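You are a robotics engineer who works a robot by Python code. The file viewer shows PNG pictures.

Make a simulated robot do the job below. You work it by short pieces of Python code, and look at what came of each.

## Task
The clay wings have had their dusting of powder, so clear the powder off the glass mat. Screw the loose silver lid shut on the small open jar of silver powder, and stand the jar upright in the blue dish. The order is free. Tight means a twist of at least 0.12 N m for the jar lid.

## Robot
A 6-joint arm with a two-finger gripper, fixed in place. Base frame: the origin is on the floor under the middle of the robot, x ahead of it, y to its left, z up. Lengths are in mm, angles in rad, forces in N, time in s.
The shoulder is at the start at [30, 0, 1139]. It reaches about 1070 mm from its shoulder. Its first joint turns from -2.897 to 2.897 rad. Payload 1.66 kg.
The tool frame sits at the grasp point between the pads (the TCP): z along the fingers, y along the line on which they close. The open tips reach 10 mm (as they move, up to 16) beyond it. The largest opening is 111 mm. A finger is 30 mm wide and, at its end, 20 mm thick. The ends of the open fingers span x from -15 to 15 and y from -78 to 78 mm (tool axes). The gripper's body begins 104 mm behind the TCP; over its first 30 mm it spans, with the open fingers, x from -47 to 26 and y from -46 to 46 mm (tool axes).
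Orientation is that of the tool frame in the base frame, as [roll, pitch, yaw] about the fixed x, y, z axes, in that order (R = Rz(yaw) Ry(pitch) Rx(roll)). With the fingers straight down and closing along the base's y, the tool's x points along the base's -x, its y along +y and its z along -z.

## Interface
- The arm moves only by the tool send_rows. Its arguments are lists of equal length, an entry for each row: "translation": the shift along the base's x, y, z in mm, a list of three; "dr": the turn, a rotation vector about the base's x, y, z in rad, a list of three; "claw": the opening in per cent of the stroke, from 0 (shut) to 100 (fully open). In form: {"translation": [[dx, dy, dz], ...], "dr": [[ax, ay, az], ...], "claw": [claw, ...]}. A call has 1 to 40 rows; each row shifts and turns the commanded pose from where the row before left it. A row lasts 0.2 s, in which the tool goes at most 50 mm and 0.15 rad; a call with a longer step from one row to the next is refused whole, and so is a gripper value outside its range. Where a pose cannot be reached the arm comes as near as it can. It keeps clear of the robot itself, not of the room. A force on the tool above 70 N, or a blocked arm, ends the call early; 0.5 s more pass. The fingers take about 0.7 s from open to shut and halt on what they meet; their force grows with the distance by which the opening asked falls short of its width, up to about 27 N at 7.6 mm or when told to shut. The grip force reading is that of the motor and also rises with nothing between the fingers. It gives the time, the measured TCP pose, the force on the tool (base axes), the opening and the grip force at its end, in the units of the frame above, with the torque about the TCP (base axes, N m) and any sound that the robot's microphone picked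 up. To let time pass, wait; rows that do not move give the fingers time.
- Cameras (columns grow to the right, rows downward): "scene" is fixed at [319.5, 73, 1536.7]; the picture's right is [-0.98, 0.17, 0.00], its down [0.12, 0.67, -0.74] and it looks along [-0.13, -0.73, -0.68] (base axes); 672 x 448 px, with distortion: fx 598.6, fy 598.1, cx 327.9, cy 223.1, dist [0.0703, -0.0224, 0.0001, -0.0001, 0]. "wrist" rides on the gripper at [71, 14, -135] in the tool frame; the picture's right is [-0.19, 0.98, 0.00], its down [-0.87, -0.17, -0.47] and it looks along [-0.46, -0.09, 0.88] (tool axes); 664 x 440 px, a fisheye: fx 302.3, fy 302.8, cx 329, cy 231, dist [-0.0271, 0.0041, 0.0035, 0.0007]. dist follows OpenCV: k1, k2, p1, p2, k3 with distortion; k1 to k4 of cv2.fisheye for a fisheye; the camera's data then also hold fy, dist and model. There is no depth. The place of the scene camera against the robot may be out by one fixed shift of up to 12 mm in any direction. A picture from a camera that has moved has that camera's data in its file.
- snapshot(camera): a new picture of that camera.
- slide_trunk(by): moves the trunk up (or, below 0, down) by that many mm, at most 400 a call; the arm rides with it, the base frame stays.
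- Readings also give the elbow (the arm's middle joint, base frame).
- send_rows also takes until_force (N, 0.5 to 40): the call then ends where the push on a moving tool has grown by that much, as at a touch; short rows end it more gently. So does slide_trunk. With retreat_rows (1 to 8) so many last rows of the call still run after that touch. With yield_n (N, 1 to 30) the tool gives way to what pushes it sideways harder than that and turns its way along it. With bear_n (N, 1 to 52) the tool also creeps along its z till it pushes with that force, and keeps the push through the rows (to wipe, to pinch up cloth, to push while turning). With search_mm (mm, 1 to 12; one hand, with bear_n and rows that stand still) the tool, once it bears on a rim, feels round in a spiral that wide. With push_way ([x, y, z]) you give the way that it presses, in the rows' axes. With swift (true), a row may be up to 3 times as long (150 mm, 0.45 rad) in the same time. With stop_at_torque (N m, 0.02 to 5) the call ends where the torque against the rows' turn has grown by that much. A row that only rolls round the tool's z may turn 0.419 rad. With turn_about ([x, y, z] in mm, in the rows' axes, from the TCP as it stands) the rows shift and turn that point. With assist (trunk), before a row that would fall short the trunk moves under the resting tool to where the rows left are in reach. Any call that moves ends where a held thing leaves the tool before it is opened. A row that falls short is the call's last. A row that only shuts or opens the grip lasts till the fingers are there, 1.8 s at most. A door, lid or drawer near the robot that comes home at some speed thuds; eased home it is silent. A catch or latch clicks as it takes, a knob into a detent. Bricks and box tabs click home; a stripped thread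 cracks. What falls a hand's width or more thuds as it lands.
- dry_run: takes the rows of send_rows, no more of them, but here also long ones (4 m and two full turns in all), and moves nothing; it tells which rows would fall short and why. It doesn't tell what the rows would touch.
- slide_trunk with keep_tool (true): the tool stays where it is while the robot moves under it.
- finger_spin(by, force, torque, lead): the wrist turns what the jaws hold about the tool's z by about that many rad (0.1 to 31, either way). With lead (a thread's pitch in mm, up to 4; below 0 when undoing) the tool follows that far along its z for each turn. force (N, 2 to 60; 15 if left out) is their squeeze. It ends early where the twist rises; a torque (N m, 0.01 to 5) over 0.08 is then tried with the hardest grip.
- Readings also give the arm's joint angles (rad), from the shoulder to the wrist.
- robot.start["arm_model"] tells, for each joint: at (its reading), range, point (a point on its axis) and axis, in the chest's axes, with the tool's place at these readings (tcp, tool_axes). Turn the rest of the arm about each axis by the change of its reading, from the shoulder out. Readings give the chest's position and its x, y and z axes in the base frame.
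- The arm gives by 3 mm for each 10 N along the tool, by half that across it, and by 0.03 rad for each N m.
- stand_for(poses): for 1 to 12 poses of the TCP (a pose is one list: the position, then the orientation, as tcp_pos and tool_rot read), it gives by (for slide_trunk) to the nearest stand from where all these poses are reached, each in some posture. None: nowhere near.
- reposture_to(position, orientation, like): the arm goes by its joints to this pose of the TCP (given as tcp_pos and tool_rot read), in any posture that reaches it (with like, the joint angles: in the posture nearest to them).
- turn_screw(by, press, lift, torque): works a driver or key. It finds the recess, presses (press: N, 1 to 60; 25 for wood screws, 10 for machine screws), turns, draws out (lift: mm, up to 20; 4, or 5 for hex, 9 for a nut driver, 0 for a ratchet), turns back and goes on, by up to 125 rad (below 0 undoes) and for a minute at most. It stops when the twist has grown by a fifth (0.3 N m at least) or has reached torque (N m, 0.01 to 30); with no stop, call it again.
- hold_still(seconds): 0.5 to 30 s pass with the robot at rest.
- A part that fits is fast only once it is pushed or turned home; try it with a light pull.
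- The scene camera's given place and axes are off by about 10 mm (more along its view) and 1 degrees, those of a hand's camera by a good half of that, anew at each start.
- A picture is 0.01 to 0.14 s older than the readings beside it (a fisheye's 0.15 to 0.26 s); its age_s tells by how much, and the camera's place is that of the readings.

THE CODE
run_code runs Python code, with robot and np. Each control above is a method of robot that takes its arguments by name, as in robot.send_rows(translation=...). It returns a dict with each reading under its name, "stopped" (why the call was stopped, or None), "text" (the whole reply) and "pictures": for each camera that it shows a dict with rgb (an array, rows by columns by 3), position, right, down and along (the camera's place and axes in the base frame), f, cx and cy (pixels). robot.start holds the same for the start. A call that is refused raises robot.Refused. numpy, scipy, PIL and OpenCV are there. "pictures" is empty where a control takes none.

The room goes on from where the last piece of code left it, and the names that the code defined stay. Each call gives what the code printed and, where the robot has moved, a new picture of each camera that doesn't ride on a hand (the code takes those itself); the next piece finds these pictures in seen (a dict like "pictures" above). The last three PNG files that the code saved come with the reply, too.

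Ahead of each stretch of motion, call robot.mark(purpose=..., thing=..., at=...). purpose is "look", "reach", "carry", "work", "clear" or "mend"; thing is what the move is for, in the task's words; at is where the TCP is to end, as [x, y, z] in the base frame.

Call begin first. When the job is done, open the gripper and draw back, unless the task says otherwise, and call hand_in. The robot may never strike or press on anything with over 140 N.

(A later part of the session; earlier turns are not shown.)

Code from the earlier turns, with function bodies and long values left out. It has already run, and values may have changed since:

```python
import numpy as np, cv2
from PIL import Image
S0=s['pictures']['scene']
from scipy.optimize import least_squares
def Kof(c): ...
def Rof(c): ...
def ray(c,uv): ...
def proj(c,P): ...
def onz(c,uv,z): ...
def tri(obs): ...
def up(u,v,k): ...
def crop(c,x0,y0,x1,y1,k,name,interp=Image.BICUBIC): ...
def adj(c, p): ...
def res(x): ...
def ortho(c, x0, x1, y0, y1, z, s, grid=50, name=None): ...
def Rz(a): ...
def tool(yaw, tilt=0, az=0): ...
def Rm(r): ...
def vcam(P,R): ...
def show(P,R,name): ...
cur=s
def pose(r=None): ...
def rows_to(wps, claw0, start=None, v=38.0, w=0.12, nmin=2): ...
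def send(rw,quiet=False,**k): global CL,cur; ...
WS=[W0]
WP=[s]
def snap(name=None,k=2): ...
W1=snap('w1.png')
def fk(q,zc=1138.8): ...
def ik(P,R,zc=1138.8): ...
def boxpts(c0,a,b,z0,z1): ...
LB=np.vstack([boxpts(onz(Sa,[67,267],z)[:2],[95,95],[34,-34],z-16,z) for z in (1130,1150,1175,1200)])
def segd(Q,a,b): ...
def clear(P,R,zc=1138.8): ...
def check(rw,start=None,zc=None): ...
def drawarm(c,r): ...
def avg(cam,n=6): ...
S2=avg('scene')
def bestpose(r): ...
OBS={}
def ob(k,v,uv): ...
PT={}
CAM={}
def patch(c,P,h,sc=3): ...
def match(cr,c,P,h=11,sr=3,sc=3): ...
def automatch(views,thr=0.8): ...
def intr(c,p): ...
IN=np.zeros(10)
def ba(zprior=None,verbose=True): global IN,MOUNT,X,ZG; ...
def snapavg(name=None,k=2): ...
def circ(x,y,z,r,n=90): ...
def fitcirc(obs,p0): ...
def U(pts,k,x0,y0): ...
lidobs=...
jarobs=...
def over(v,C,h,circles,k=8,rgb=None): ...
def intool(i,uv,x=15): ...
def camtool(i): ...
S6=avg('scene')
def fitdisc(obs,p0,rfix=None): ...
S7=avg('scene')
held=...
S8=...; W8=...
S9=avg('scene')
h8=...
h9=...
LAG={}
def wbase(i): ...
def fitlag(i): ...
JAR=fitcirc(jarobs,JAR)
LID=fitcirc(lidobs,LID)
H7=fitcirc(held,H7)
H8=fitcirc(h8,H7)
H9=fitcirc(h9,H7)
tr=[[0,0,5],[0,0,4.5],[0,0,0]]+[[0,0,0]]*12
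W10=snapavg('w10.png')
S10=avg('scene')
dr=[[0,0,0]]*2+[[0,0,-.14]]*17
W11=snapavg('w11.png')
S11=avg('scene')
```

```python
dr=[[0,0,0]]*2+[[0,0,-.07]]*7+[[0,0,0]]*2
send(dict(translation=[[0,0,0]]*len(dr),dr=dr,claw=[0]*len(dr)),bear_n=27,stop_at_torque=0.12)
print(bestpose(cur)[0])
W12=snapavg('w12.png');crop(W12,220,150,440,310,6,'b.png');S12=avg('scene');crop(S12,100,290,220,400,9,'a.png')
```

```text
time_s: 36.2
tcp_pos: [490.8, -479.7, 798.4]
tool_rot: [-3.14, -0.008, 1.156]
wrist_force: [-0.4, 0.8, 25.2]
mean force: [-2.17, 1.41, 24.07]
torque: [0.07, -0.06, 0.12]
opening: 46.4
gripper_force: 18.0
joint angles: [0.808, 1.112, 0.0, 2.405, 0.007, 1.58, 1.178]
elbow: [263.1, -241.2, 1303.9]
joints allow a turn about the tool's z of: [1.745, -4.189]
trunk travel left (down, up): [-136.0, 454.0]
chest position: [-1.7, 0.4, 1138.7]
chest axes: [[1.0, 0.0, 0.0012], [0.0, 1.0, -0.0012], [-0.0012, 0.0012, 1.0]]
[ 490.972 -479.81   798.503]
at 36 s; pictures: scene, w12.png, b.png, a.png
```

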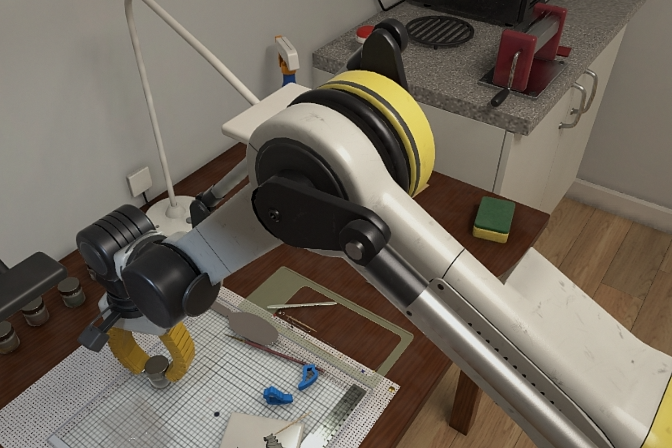

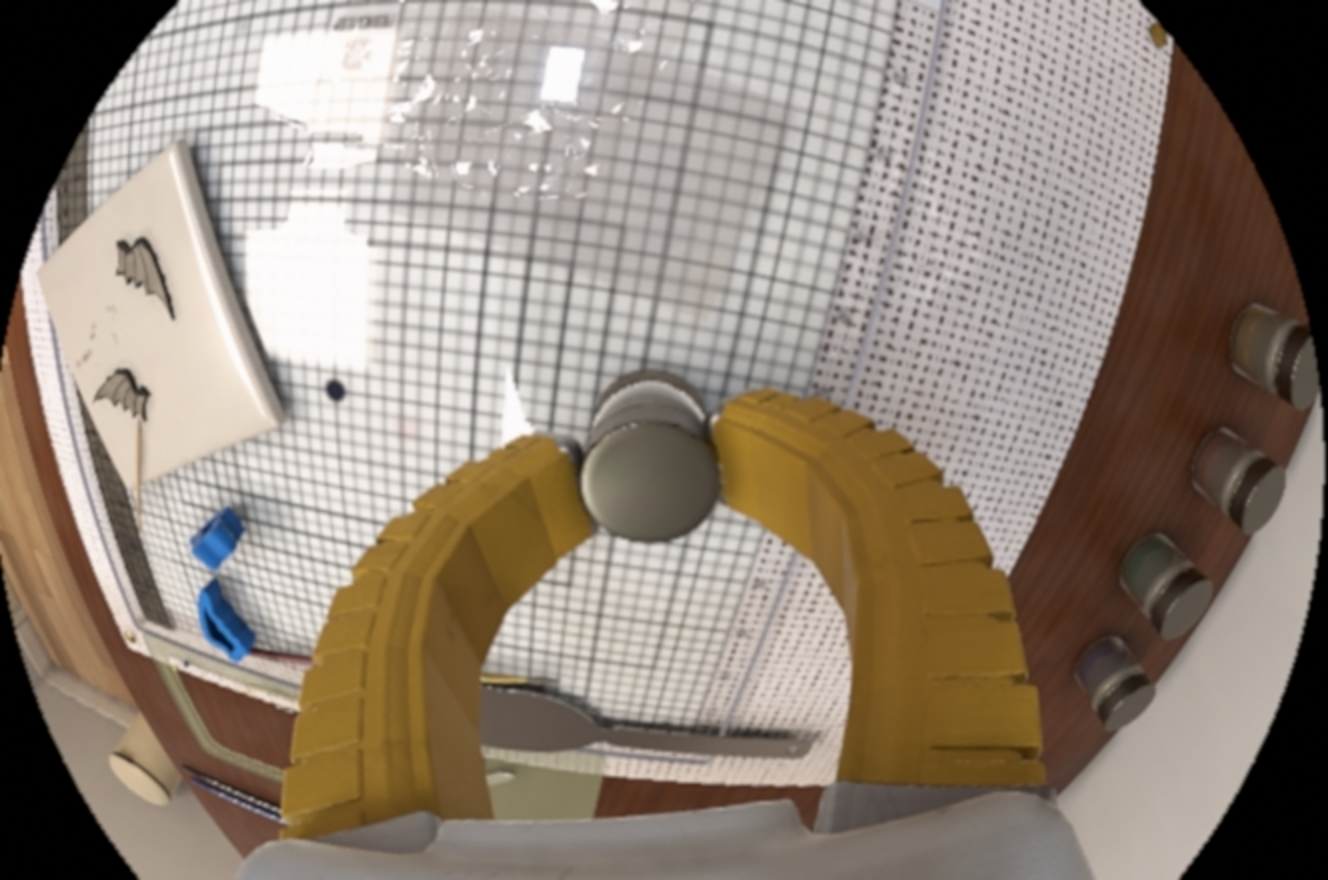

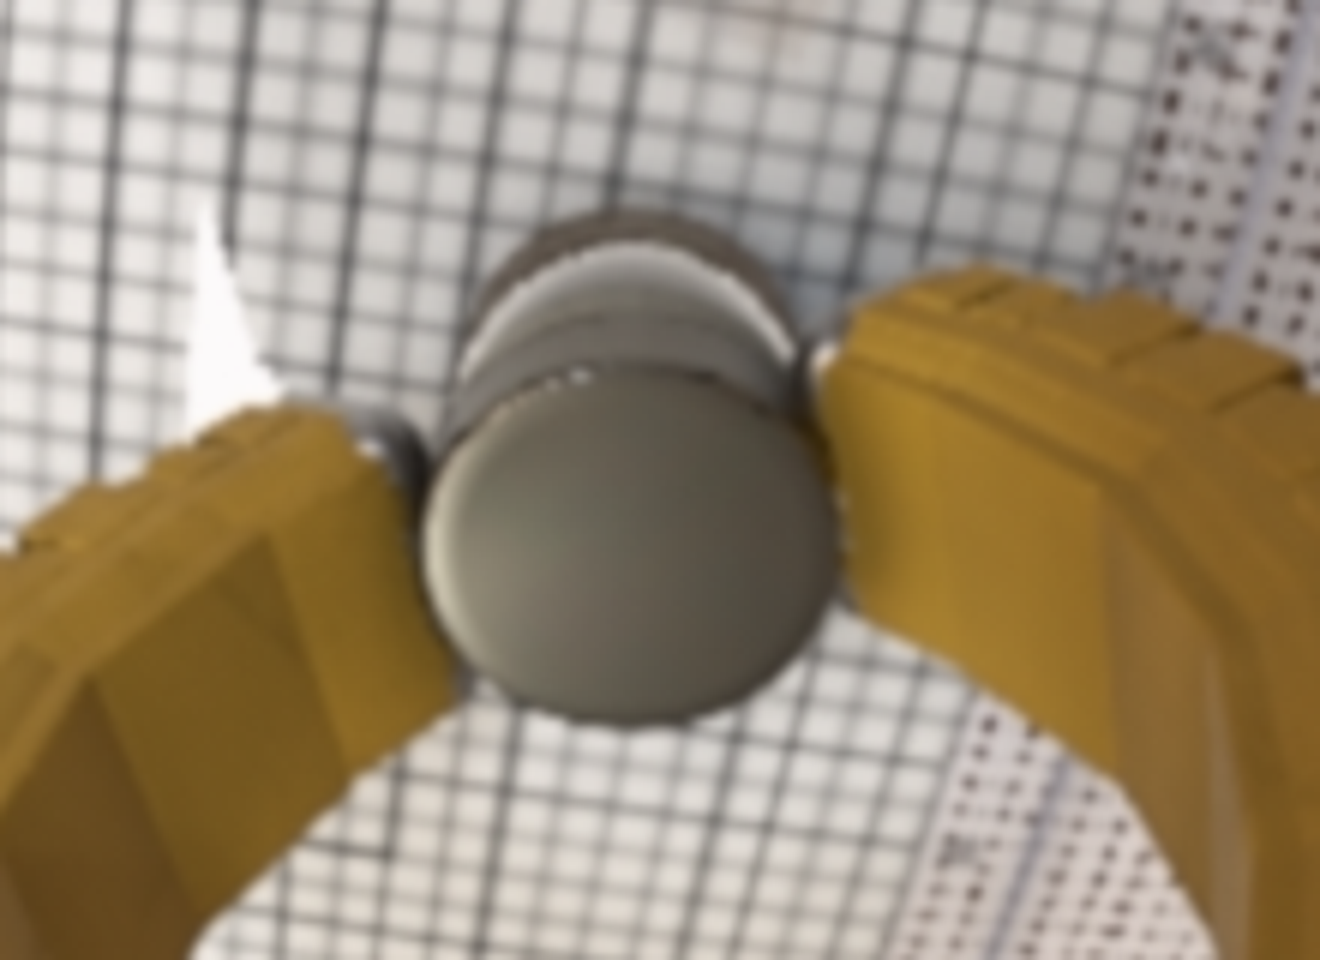

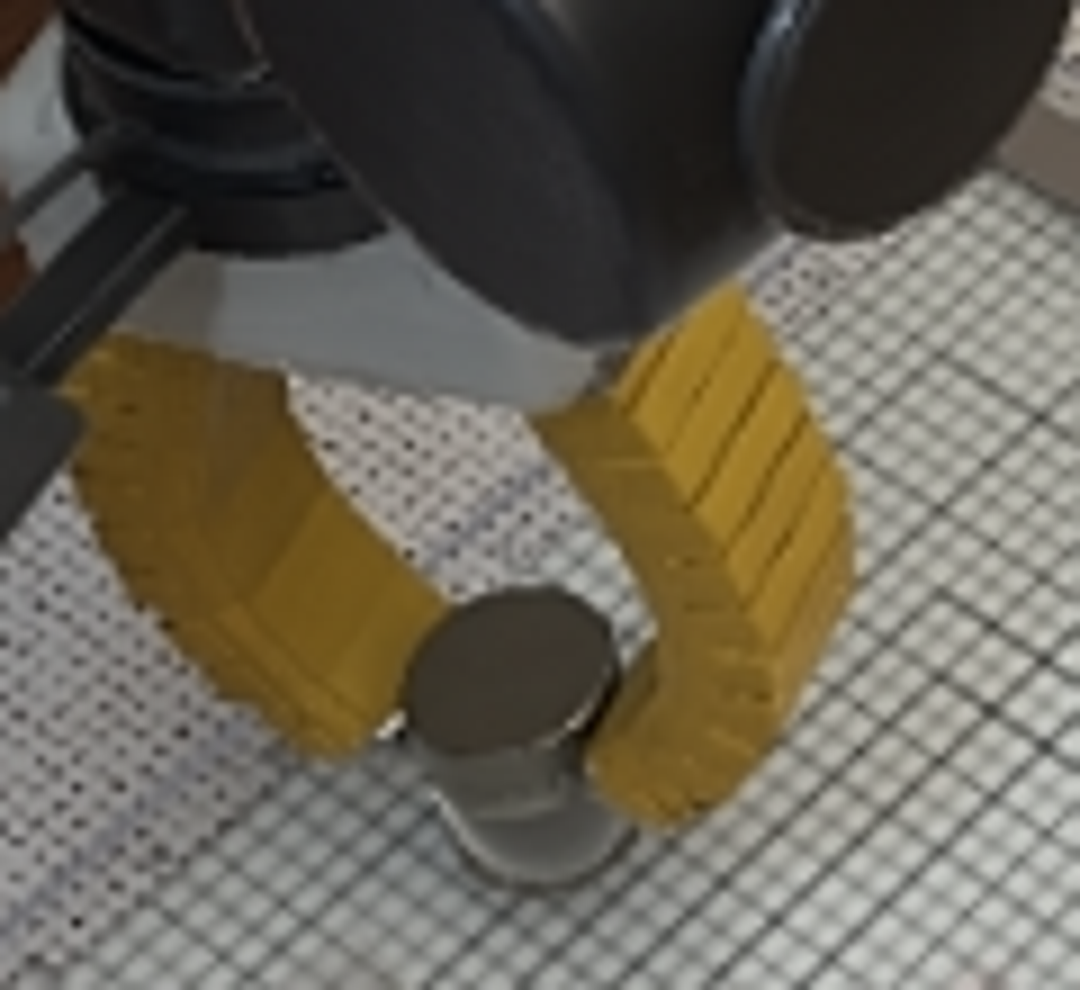

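```python
T=[]
for i in range(6):
    r=robot.hold_still(seconds=0.5);T.append(r['torque']);print(r['torque'],r['wrist_force'],r.get('mean force'),r['opening'],r['tcp_pos'])
cur=r
print(np.mean(T,0));print(r['text'])
```

```text
[0.1, -0.03, 0.0] [0.2, 0.3, 24.7] [-0.37, 0.72, 24.14] 46.4 [490.9, -479.8, 798.3]
[0.07, -0.06, 0.01] [-0.5, 1.0, 24.8] [-0.1, 0.63, 24.2] 46.4 [490.9, -479.8, 798.3]
[0.09, -0.08, -0.01] [0.6, 0.7, 24.7] [-0.5, 0.71, 24.62] 46.4 [490.9, -479.8, 798.3]
[0.1, -0.08, -0.05] [0.3, 0.3, 24.3] [-0.04, 0.38, 24.31] 46.4 [490.9, -479.8, 798.3]
[0.09, -0.09, 0.0] [0.7, -0.4, 24.1] [-0.07, 0.48, 24.05] 46.4 [490.9, -479.8, 798.3]
[0.07, -0.07, -0.03] [-0.4, 1.1, 24.4] [-0.3, 0.17, 24.23] 46.4 [490.9, -479.8, 798.3]
[ 0.087 -0.068 -0.013]
time_s: 39.2
tcp_pos: [490.9, -479.8, 798.3]
tool_rot: [-3.136, -0.009, 1.154]
wrist_force: [-0.4, 1.1, 24.4]
mean force: [-0.3, 0.17, 24.23]
torque: [0.07, -0.07, -0.03]
opening: 46.4
gripper_force: 18.5
joint angles: [0.808, 1.112, 0.0, 2.405, 0.005, 1.58, 1.182]
elbow: [262.6, -245.5, 1302.2]
trunk travel left (down, up): [-136.0, 454.0]
chest position: [-1.7, 0.4, 1138.7]
chest axes: [[1.0, 0.0, 0.0012], [0.0, 1.0, -0.0012], [-0.0012, 0.0012, 1.0]]
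at 39 s; pictures: scene
```

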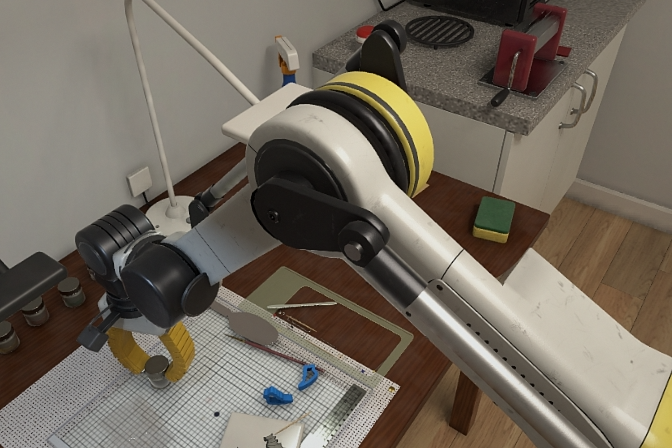

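```python
dr=[[0,0,-.06]]*9
send(dict(translation=[[0,0,0]]*len(dr),dr=dr,claw=[0]*len(dr)),bear_n=28,stop_at_torque=0.16)
print(bestpose(cur)[0])
W13=snapavg();crop(W13,220,150,440,310,6,'b.png');S13=avg('scene');crop(S13,100,290,220,400,9,'a.png')
```

```text
time_s: 40.5
tcp_pos: [491.1, -478.6, 804.8]
tool_rot: [3.141, -0.011, 1.031]
wrist_force: [-1.8, 1.6, 21.3]
torque: [0.06, -0.05, 0.0]
opening: 40.7
gripper_force: 21.9
joint angles: [0.808, 1.098, 0.0, 2.402, 0.009, 1.574, 1.304]
elbow: [261.3, -240.5, 1310.7]
joints allow a turn about the tool's z of: [1.571, -4.189]
trunk travel left (down, up): [-136.0, 454.0]
chest position: [-1.5, 0.2, 1138.7]
chest axes: [[1.0, 0.0, 0.001], [0.0, 1.0, -0.001], [-0.001, 0.001, 1.0]]
stopped in row 3: the torque grew by the amount asked; the commanded pose is now the measured one
[ 491.273 -479.124  804.288]
at 40 s; pictures: scene, b.png, a.png
```

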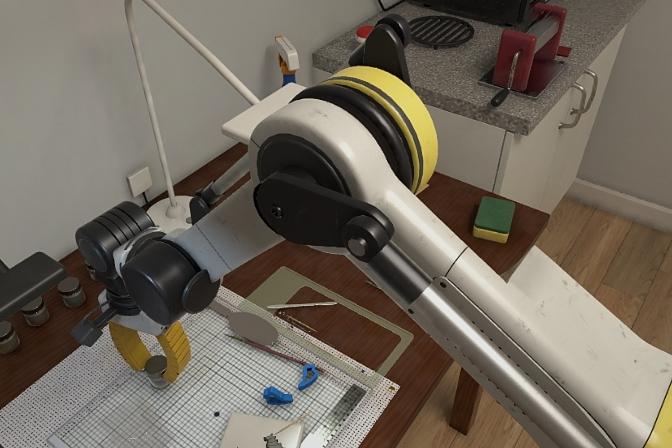

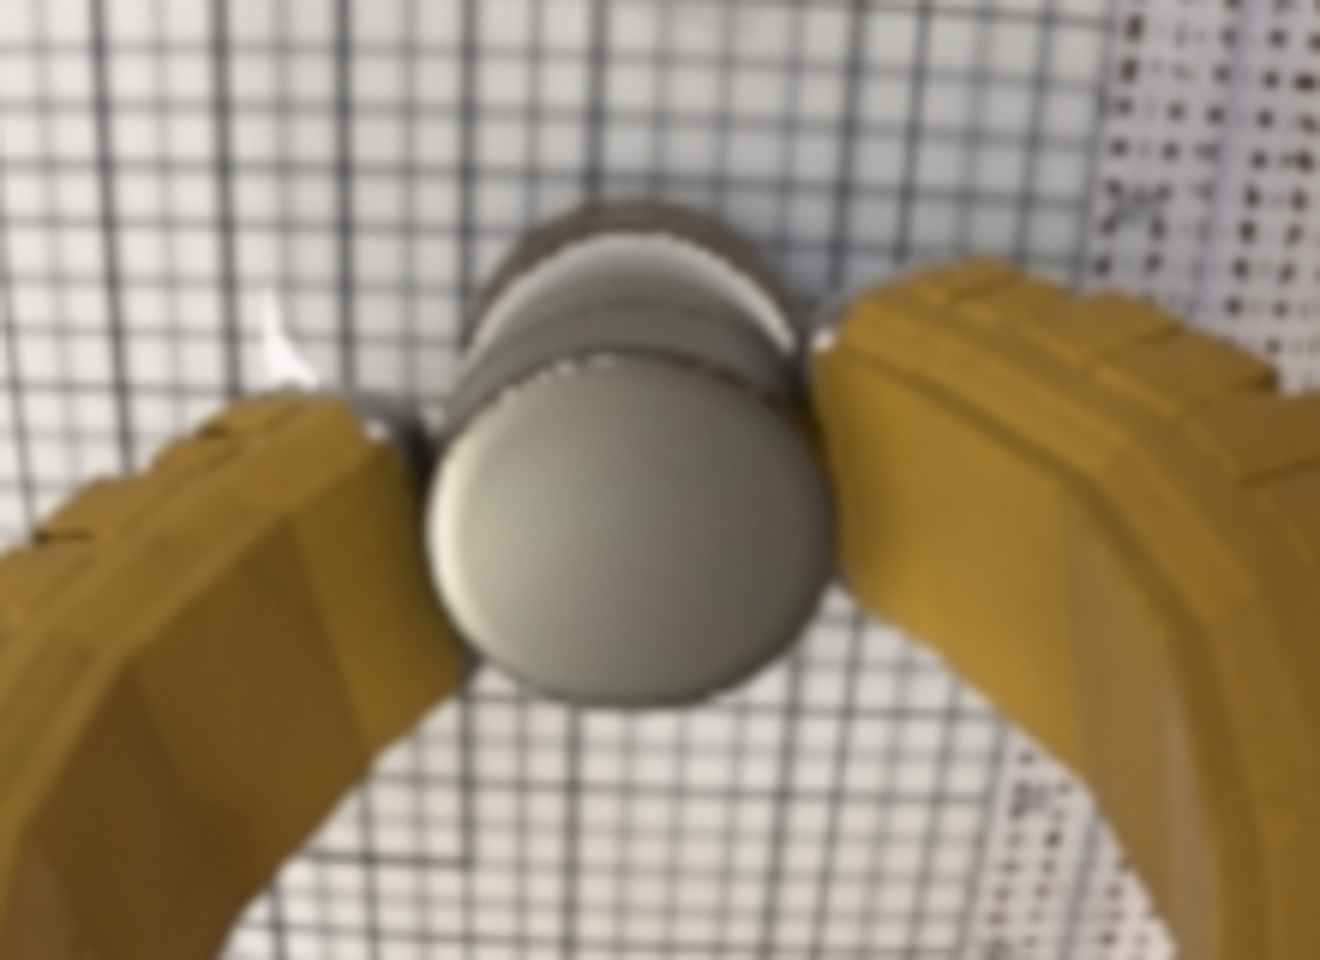

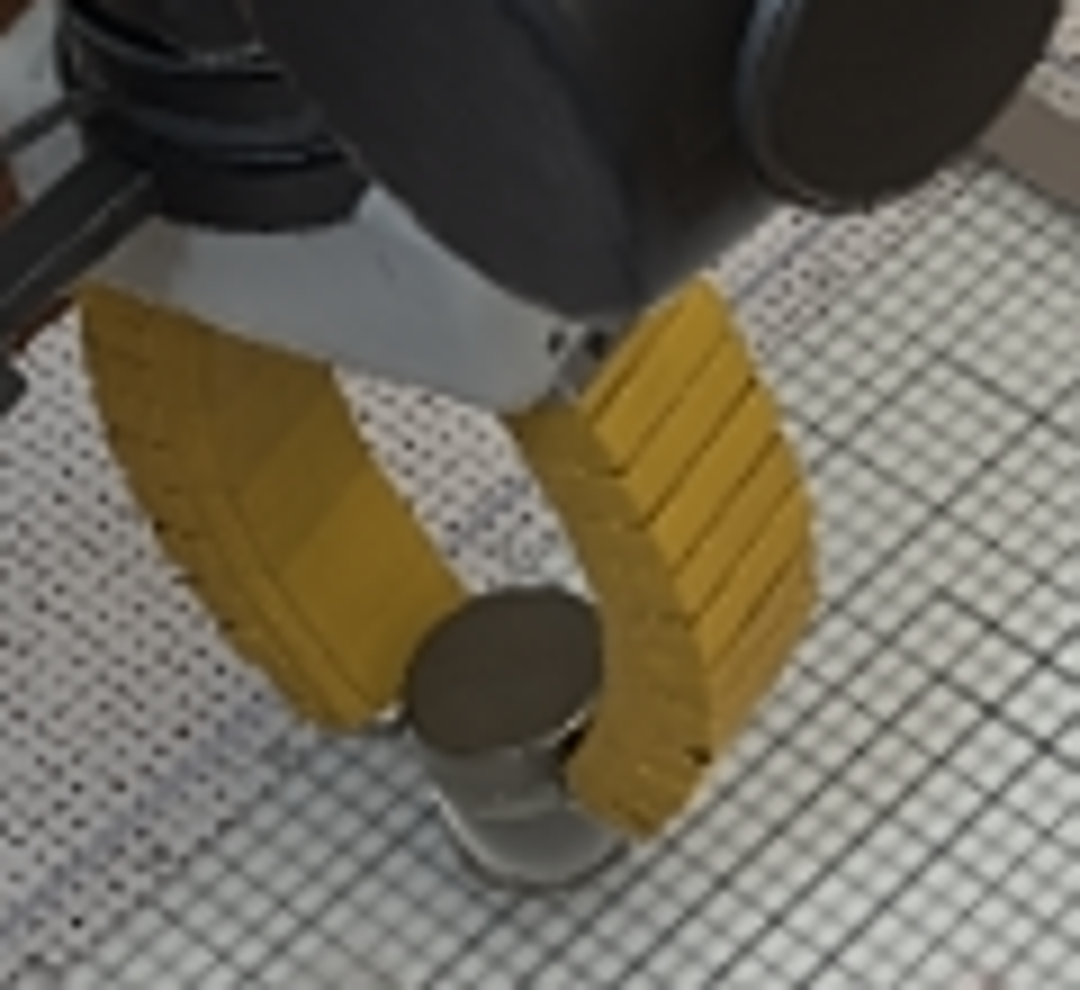

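```python
for v,d in {10:dict(spot=(961,328),pin2=(161,58),hole=(275,49)),11:dict(spot=(374,227),pin3=(1205,326),pin2=(654,806),red=(301,645)),12:dict(spot=(335,390),pin3=(1158,36),pin=(130,637))}.items():
    for k,uv in d.items(): ob(k,v,up(*uv,2))
    fitlag(v)
ba(verbose=False);automatch([10,11,12],0.75);ba(verbose=True)
JAR=fitcirc(jarobs,JAR);H7=fitcirc(held,H7);H9=fitcirc(h9,H7)
h11=[(11,U([(436,520),(455,595),(510,657),(570,684),(640,690),(730,666),(805,600),(832,515),(810,425),(750,366),(680,338),(620,333),(540,352),(465,420)],6,220,150)),
('S',U([(408,690),(425,635),(475,596),(535,584),(590,603),(618,650),(600,703),(550,742),(485,756),(428,735)],9,100,290))]
H11=fitcirc(h11,H7);fitdisc(h11,np.r_[H11,0,0])
crop(S2,275,200,340,250,14,'a.png')
Image.fromarray(np.hstack([cv2.resize(a,(600,600),interpolation=cv2.INTER_CUBIC) for a in (W1['rgb'][85:145,122:182],W1['rgb'][370:430,85:145])])).save('b.png')
crop(S6,150,0,480,240,4,'c.png')
```

```text
10 [-0.107] 1.6022198351224688
11 [0.028] 1.1878309852347684
12 [0.004] 1.582483604477403
S [  3.627   0.725 -17.594   0.022  -0.017  -0.006] mount [ 1.562  0.776 -1.569  0.004  0.003  0.003] +- [0.247 0.534 1.268] zg 768.0554614383832 +- 1.0953802477620205 cost 102.92973846259945 631
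intr [-0.004  1.101  2.563  0.003 -0.001 -0.005 -0.13   0.241  0.001 -0.002] [0.006 1.953 2.216 0.007 0.002 0.002 0.624 0.583 0.002 0.001]
[[ 0.176  0.131  0.052 -0.     0.    -0.001]
 [-0.233 -0.234  0.141  0.002 -0.001  0.001]
 [ 0.235  0.367 -0.62  -0.    -0.001  0.001]
 [-0.006 -0.105  0.968 -0.    -0.001  0.   ]
 [ 0.279 -1.331 -0.398  0.001  0.     0.001]
 [-0.158  0.294  0.11  -0.     0.     0.   ]
 [ 0.508  0.681 -0.202 -0.001  0.001  0.001]
 [-0.293 -0.369  0.072  0.    -0.    -0.   ]
 [ 0.248  0.306  0.317 -0.     0.001 -0.003]
 [-0.323  0.709 -0.313 -0.001 -0.001 -0.001]
 [-0.299 -0.444  0.456  0.    -0.    -0.   ]
 [ 0.109  0.037  0.104 -0.     0.     0.   ]
 [-0.233 -0.037 -0.699  0.001  0.     0.   ]
 [-0.     0.     0.     0.    -0.    -0.   ]]
S 50 rms 0.2 max 0.56
0 7 rms 0.26 max 0.45
1 11 rms 0.68 max 1.48
2 39 rms 0.24 max 0.6
3 24 rms 0.2 max 0.53
4 19 rms 0.13 max 0.27
5 15 rms 0.11 max 0.24
6 13 rms 0.19 max 0.4
7 13 rms 0.12 max 0.29
8 28 rms 0.21 max 0.77
9 14 rms 0.37 max 1.22
10 3 rms 0.47 max 0.8
11 4 rms 0.55 max 0.94
12 3 rms 0.56 max 0.87
S [  4.163  -0.393 -18.454   0.02   -0.017  -0.006] mount [ 1.598  0.884 -2.184  0.004  0.004  0.003] +- [0.208 0.522 1.243] zg 768.297502074181 +- 1.0748045058053721 cost 120.2235563961236 747
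intr [-0.003  1.227  2.728  0.003 -0.001 -0.004  0.197  0.179  0.001 -0.002] [0.006 1.93  2.211 0.007 0.002 0.002 0.525 0.457 0.001 0.001]
[[ 0.203  0.136  0.03  -0.001  0.    -0.001]
 [-0.224 -0.251  0.155  0.002 -0.001  0.001]
 [ 0.229  0.383 -0.676 -0.    -0.001  0.002]
 [-0.007 -0.132  0.935 -0.    -0.001  0.   ]
 [ 0.251 -1.372 -0.394  0.001  0.     0.001]
 [-0.177  0.264  0.111 -0.     0.     0.   ]
 [ 0.435  0.629 -0.24  -0.001  0.001  0.001]
 [-0.361 -0.42   0.017  0.    -0.    -0.   ]
 [ 0.286  0.339  0.343 -0.     0.001 -0.003]
 [-0.306  0.649 -0.308 -0.001 -0.001 -0.001]
 [-0.006 -0.649  0.952  0.001 -0.001 -0.   ]
 [ 0.218  0.271  0.042 -0.     0.    -0.001]
 [-0.531  0.159 -0.981  0.     0.001  0.001]
 [ 0.    -0.    -0.     0.    -0.    -0.   ]]
S 50 rms 0.2 max 0.58
0 7 rms 0.28 max 0.49
1 11 rms 0.7 max 1.44
2 39 rms 0.23 max 0.6
3 24 rms 0.2 max 0.51
4 19 rms 0.12 max 0.32
5 15 rms 0.12 max 0.24
6 13 rms 0.21 max 0.5
7 13 rms 0.14 max 0.33
8 28 rms 0.2 max 0.79
9 14 rms 0.38 max 1.22
10 18 rms 0.2 max 0.56
11 27 rms 0.27 max 1.28
12 23 rms 0.35 max 0.89
{'pin': [149.4, -409.3, 766.3], 'spot': [410.2, -409.5, 768.2], 'bluebrush': [7.1, -516.1, 768.8], 'blackbrush': [20.7, -501.9, 767.9], 'card1': [-49.9, -892.4, 764.1], 'card2': [42.6, -798.9, 764.3], 'card2b': [108.3, -853.9, 764.1], 'pin2': [469.9, -718.1, 766.6], 'hole': [449.4, -654.8, 774.0], 'red': [311.2, -580.8, 769.6], 'g1': [393.0, -516.4, 768.3], 'g2': [427.7, -516.1, 768.3], 'g3': [428.1, -570.0, 768.3], 'g5': [410.8, -551.5, 768.3], 'frame': [285.3, -693.2, 768.5], 'pin3': [725.4, -454.2, 766.1]}
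[ 491.416 -482.553  808.667   14.499] rms px 0.39
[ 492.016 -481.477  816.339   16.651] rms px 0.37
[ 490.43  -480.416  812.779   16.597] rms px 0.33
[ 490.832 -478.889  812.023   16.787] rms px 0.41
[ 490.911 -478.891  811.871   16.579    0.042    0.043] rms 0.27
at 40 s; pictures: a.png, b.png, c.png
```

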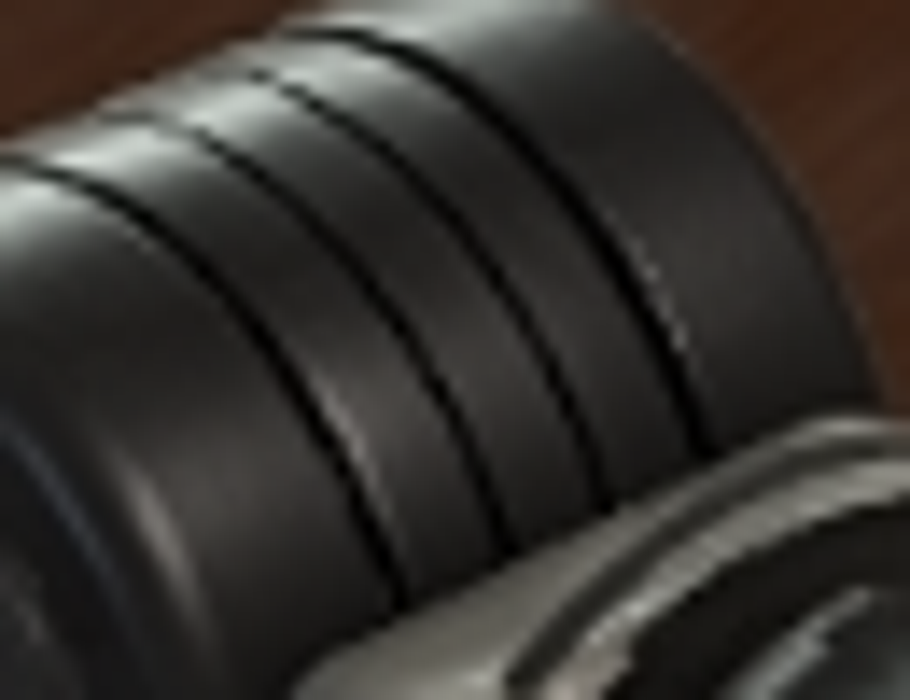

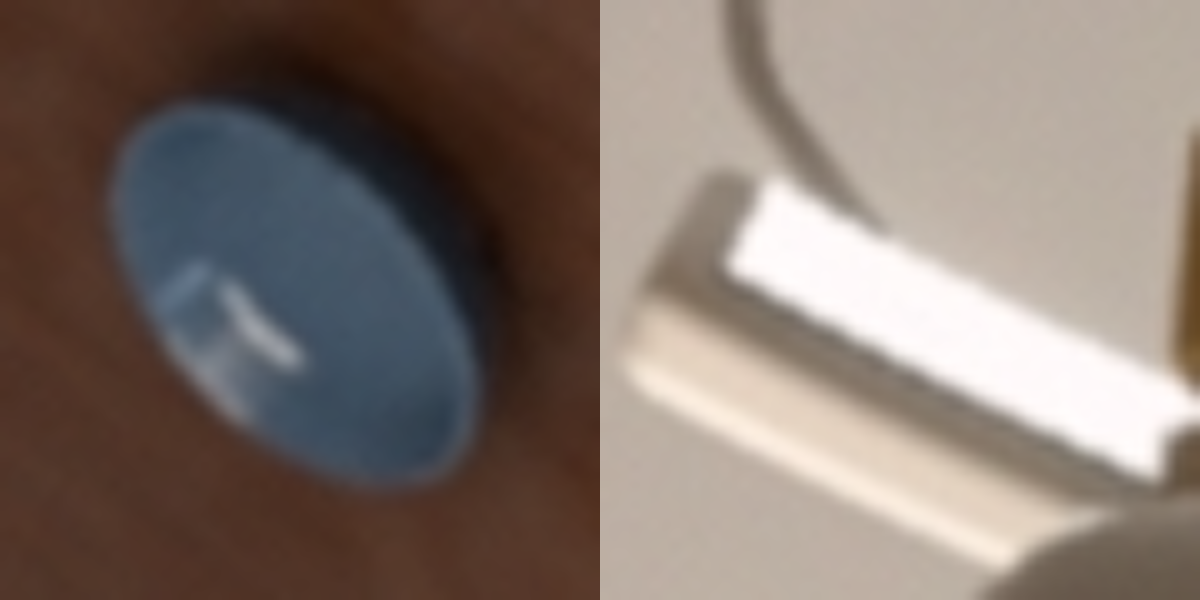

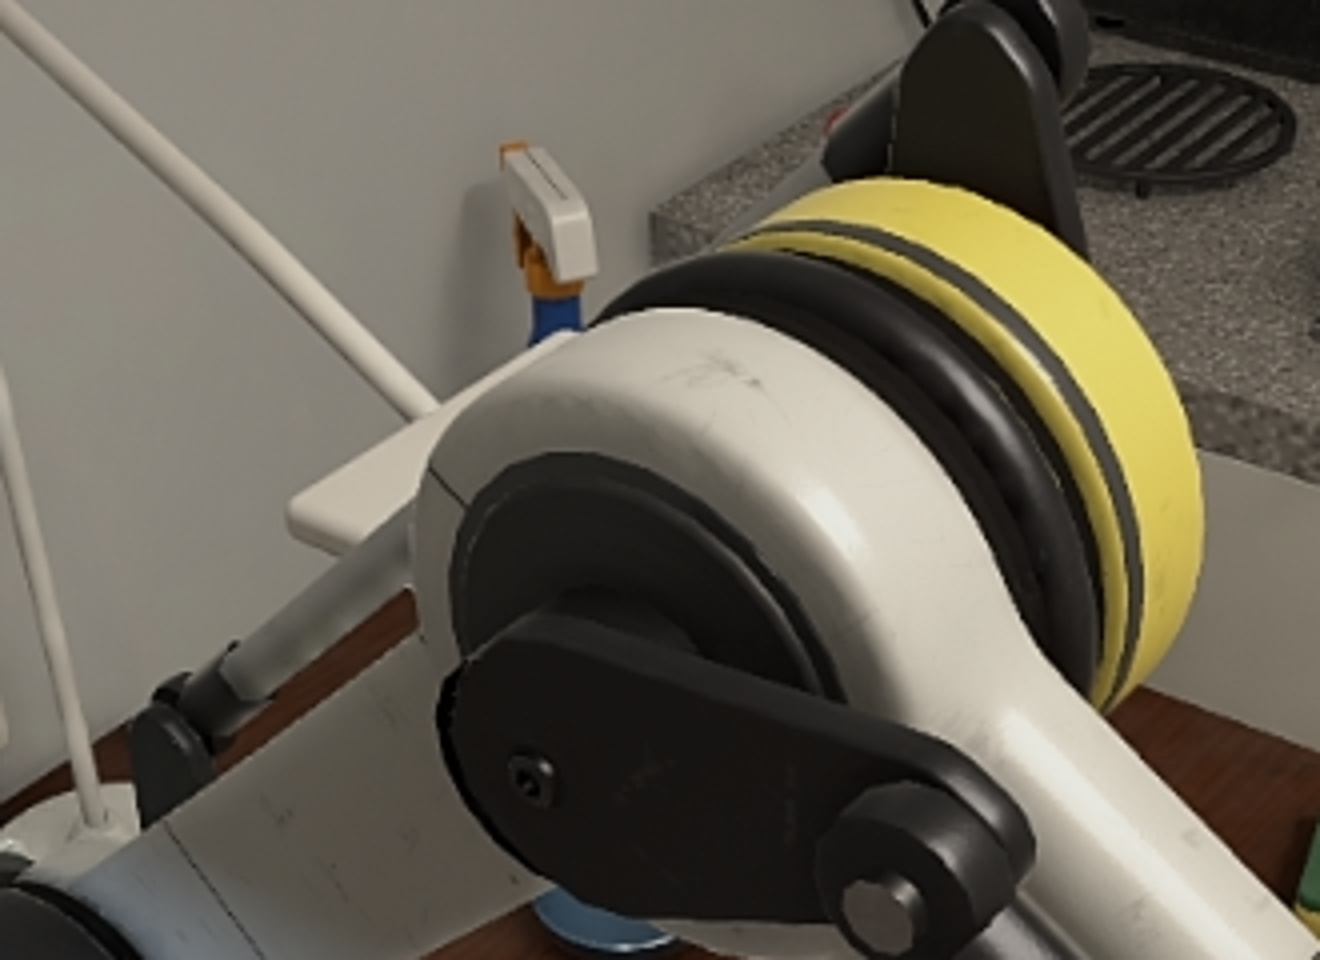

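```python
def frames(r):
    P,R=bestpose(r);sh,el,fj,wr,e,D=ik(P,R,r['chest position'][2]);return el,fj,np.array([e,[-e[1],e[0],0],[0,0,1]]).T
def f(p):
    el,fj,M=frames(WP[6]);r=list(proj(CAM['S'],fj+M@p)-[197,178.5])+list(proj(CAM['S'],el+M@p)-[405,10])
    el,fj,M=frames(WP[12]);r+=list(proj(CAM['S'],fj+M@p)-[204,200])+list(proj(CAM['S'],el+M@p)-[390,34])
    return r
s_=least_squares(f,[0,-60,80]);ROD=s_.x;print(ROD,s_.fun)
print('lamp',tri([(CAM['S'],up(969,300,3)),(CAM[1],U([(45,295)],10,85,370)[0])]),tri([(CAM['S'],up(968,283,3)),(CAM[1],U([(22,365)],10,85,370)[0])]))
for z in (1175,1185):print(onz(CAM['S'],[up(666,383,3),up(765,425,3),up(970,284,3),up(875,248,3)],z).round())
crop(S0,275,200,340,250,14,'a.png')
crop(W8,0,235,60,315,10,'b.png')
crop(S0,460,185,530,255,12,'c.png')
```

```text
[  5.608 -65.87   72.542] [ 1.627 -0.256  0.392 -2.496  0.062  1.395 -1.466  1.974]
lamp (array([ 225.346, -560.789, 1180.934]), [0.3, 0.3]) (array([ 225.504, -560.653, 1188.954]), [0.5, 0.5])
[[ 350. -527. 1175.]
 [ 314. -491. 1175.]
 [ 222. -584. 1175.]
 [ 258. -622. 1175.]]
[[ 349. -510. 1185.]
 [ 314. -476. 1185.]
 [ 224. -566. 1185.]
 [ 259. -603. 1185.]]
at 40 s; pictures: a.png, b.png, c.png
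```

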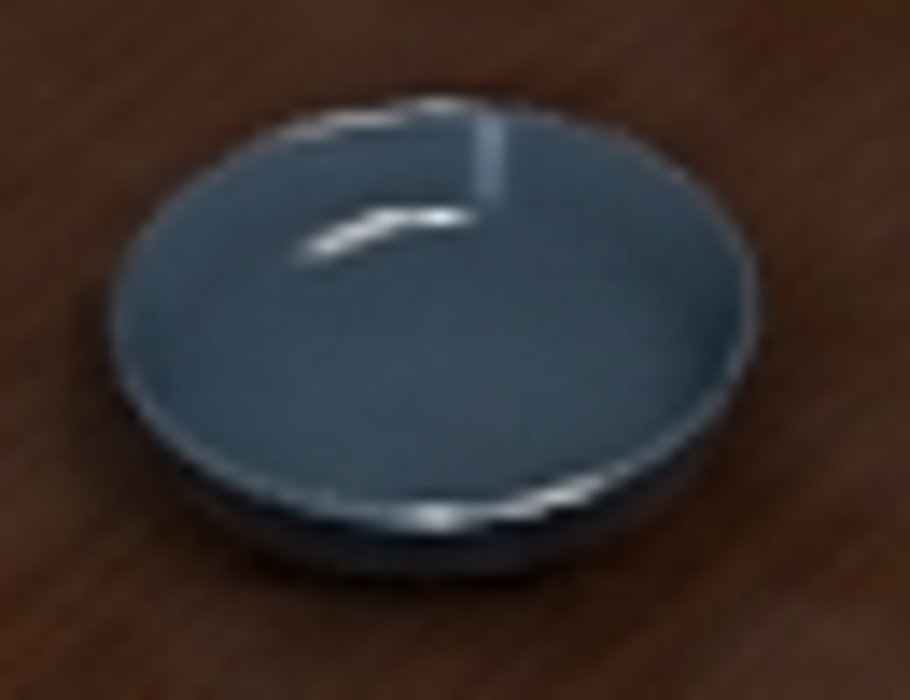

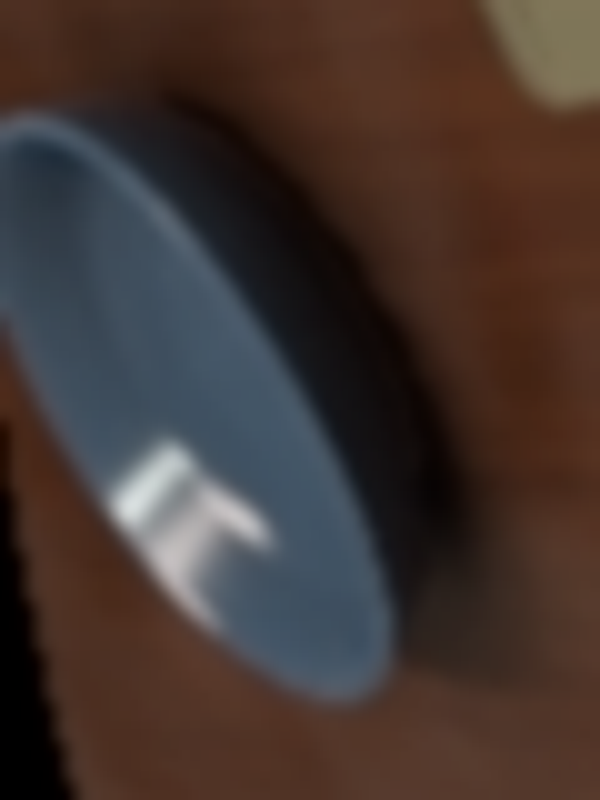

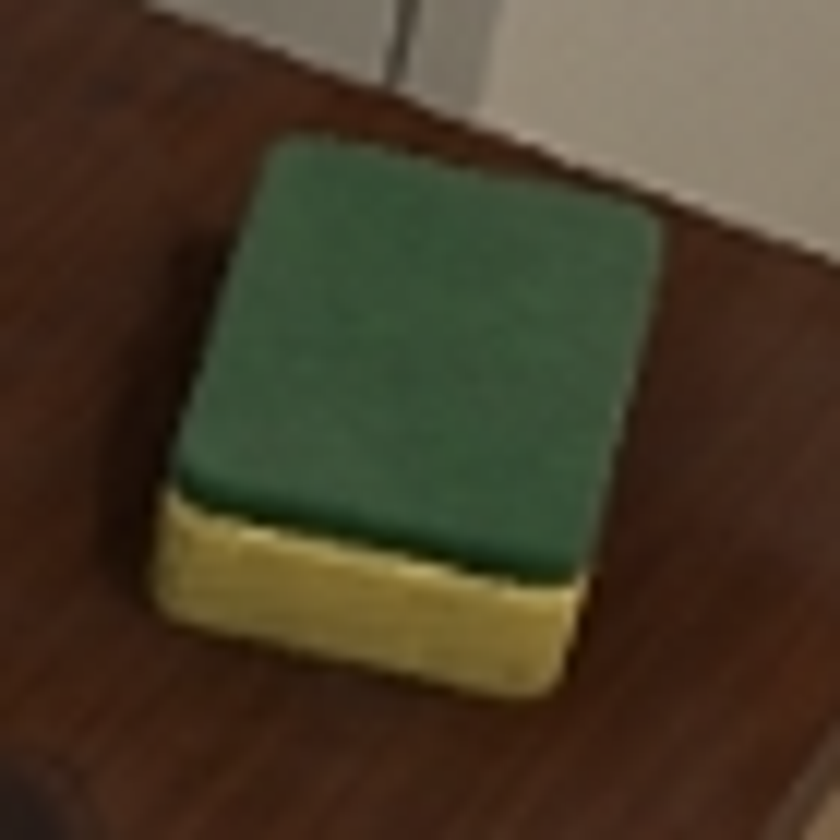

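```python
dishobs=[('S',U([(117,320),(150,225),(240,150),(340,115),(440,103),(560,118),(670,165),(735,235),(752,305),(715,395),(630,467),(530,507),(430,517),(300,503),(200,455),(135,385)],14,275,200)),
(1,U([(113,200),(135,130),(200,102),(290,125),(380,195),(445,290),(477,390),(460,460),(390,488),(300,465),(210,390),(140,290)],10,122,85)),
(8,U([(25,122),(90,145),(165,215),(260,330),(340,470),(388,600),(385,675),(335,700),(270,675),(200,620),(110,505),(40,390)],10,0,235))]
DISH=fitcirc(dishobs,[225,-785,787,44])
LW=boxpts([223,-561],[91,91],[37,-37],1176,1191)
def clear(P,R,zc=1138.8):
    sh,el,fj,wr,e,D=ik(P,R,zc);n=np.array([-e[1],e[0],0]);out=[];off=ROD[0]*e+ROD[1]*n+[0,0,ROD[2]]
    for Q in (LW,LB):
        d=[segd(Q,el+k*n,fj+k*n)-45 for k in (-25,0,10)]+[segd(Q,fj-50*n,fj+30*n)-48,segd(Q,wr-35*n,wr+35*n)-38,segd(Q,el+off,fj+off)-20,segd(Q,el-70*n,el+70*n)-65]
        out.append(round(min(d)))
    return out
print([clear(*pose(WP[i])) for i in (2,3,6)],clear([425,-472.5,838],tool(0)))
for r_ in (500,530,560,590,620,660,700,750,780,810):
    print(r_,[clear([30+r_*np.cos(a),r_*np.sin(a),836],tool(0))[0] for a in np.radians([-46,-50,-54,-58,-62,-66,-70,-74,-76,-78,-80,-84])])
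print(np.hypot(DISH[0]-30,DISH[1]),np.degrees(np.arctan2(DISH[1],DISH[0]-30)))
print(tri([(CAM['S'],U([(915,598)],9,170,320)[0]),(CAM[2],up(760,333,2))]))
```

```text
[ 230.437 -791.33   786.466   44.951] rms px 0.62
[[70, 141], [46, 95], [34, 18]] [12, 58]
500 [92, 73, 64, 65, 64, 67, 73, 82, 87, 93, 99, 116]
530 [87, 66, 54, 54, 54, 56, 60, 66, 71, 76, 83, 104]
560 [71, 61, 53, 52, 52, 52, 53, 56, 59, 64, 72, 97]
590 [51, 33, 37, 47, 52, 52, 52, 52, 54, 59, 69, 96]
620 [39, 11, 10, 20, 33, 44, 52, 53, 57, 64, 74, 101]
660 [36, -2, -18, -10, 0, 14, 31, 43, 50, 55, 65, 90]
700 [35, -5, -17, -19, -16, -5, 11, 23, 31, 43, 57, 90]
750 [36, -5, -16, -18, -19, -11, -3, 7, 18, 32, 49, 85]
780 [36, -4, -15, -16, -18, -9, -3, 6, 17, 32, 49, 85]
810 [35, -6, -18, -18, -18, -6, 14, 19, 28, 41, 57, 91]
816.3196208905806 -75.78639757159831
(array([ 322.662, -418.049,  799.929]), [5.4, 5.4])
at 40 s; pictures: none, as the robot has not moved
```

```python
def pol(r_,a,z): a=np.radians(a);return [30+r_*np.cos(a),r_*np.sin(a),z]
start=(np.array([490.9,-479.6,798.4]),bestpose(cur)[1])
az=np.radians(-75.8)
Rdish=tool(-2.1,0.025,az)
wps=[([490.8,-479.2,820],tool(-2.11),0),(pol(645,-46.4,836),tool(-2.11),0),(pol(592,-49.5,837),tool(-2.11),0),(pol(570,-57,837),tool(-2.11),0),(pol(585,-68,837),tool(-2.1),0),(pol(650,-76,837),tool(-2.1),0),(pol(730,-77.8,839),tool(-2.1,.015,az),0),(pol(780,-77.2,839),Rdish,0),(pol(808,-75.9,836),Rdish,0)]
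rw=rows_to(wps,0,start=start,v=27);print(len(rw['claw']),check(rw,start))
rw2=rows_to(wps+[(pol(812,-75.8,808),Rdish,0)],0,start=start,v=27)
print(robot.dry_run(**rw2)['text'])
print(np.array(rw['translation']).cumsum(0)+start[0])
```

```text
23 [[34, 31], [35, 22], [30, 26], [27, 37], [34, 53], [44, 75], [51, 101], [51, 128], [51, 154], [51, 181], [51, 202], [51, 221], [51, 241], [51, 259], [54, 261], [52, 259], [45, 254], [37, 250], [33, 245], [29, 238], [24, 229], [22, 221], [22, 218]]
would fall short: row 23, 24 (row 23: joint 2 at its end (1 is at the shoulder); short by 5.0 mm and 0.0 rad; the last pose is in reach with the trunk moved by -50.0 mm; with assist the robot looks for a place from which the rows are in reach)
[[ 490.872 -479.487  810.632]
 [ 485.846 -474.767  829.638]
 [ 464.156 -462.305  836.403]
 [ 437.648 -453.403  836.887]
 [ 410.831 -450.274  837.   ]
 [ 385.246 -456.317  837.   ]
 [ 360.044 -467.95   837.   ]
 [ 336.034 -480.254  837.   ]
 [ 312.572 -493.355  837.   ]
 [ 289.702 -508.394  837.   ]
 [ 268.209 -524.968  837.   ]
 [ 248.876 -542.672  837.   ]
 [ 229.43  -562.057  837.   ]
 [ 209.98  -583.509  837.   ]
 [ 194.578 -606.468  837.   ]
 [ 187.273 -630.373  837.   ]
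 [ 185.734 -656.135  837.48 ]
 [ 184.696 -683.643  838.413]
 [ 184.272 -710.664  838.993]
 [ 189.774 -736.751  839.   ]
 [ 202.792 -760.591  839.   ]
 [ 217.575 -776.679  837.4  ]
 [ 226.841 -783.657  836.   ]]
at 40 s; pictures: scene
```

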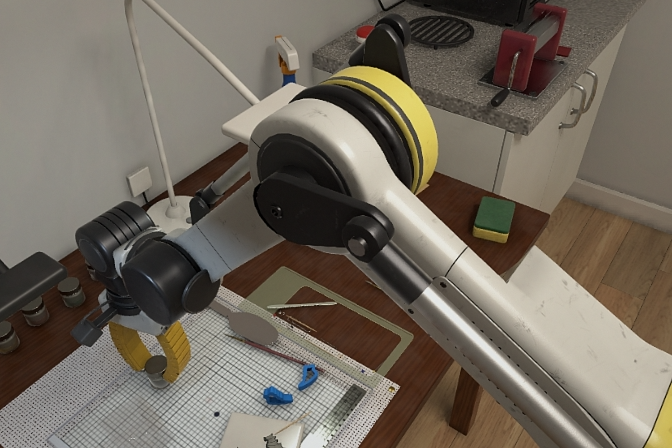

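```python
d=robot.dry_run(**rw)['text'];print(d)
if 'every row' in d:
    robot.mark(purpose='carry',thing='the jar of silver powder',at=[228,-786,810])
    send(rw);print(bestpose(cur)[0])
    W14=snapavg('w14.png');S14=avg('scene');crop(S14,250,150,370,260,9,'a.png')
```

```text
every row is in reach
time_s: 45.5
tcp_pos: [228.8, -784.2, 833.3]
tool_rot: [3.127, 0.019, 1.047]
wrist_force: [0.0, 0.3, -0.9]
torque: [-0.03, 0.05, -0.02]
opening: 28.9
gripper_force: 28.6
joint angles: [1.321, 1.452, 0.0, 1.866, -0.003, 1.545, 0.773]
elbow: [120.4, -362.6, 1184.0]
joints allow a turn about the tool's z of: [2.094, -3.665]
trunk travel left (down, up): [-136.0, 454.0]
chest position: [0.6, -1.4, 1137.9]
chest axes: [[1.0, 0.0, 0.0001], [0.0, 1.0, 0.0], [-0.0001, 0.0, 1.0]]
[ 229.047 -784.005  832.418]
at 45 s; pictures: scene, w14.png, a.png
```

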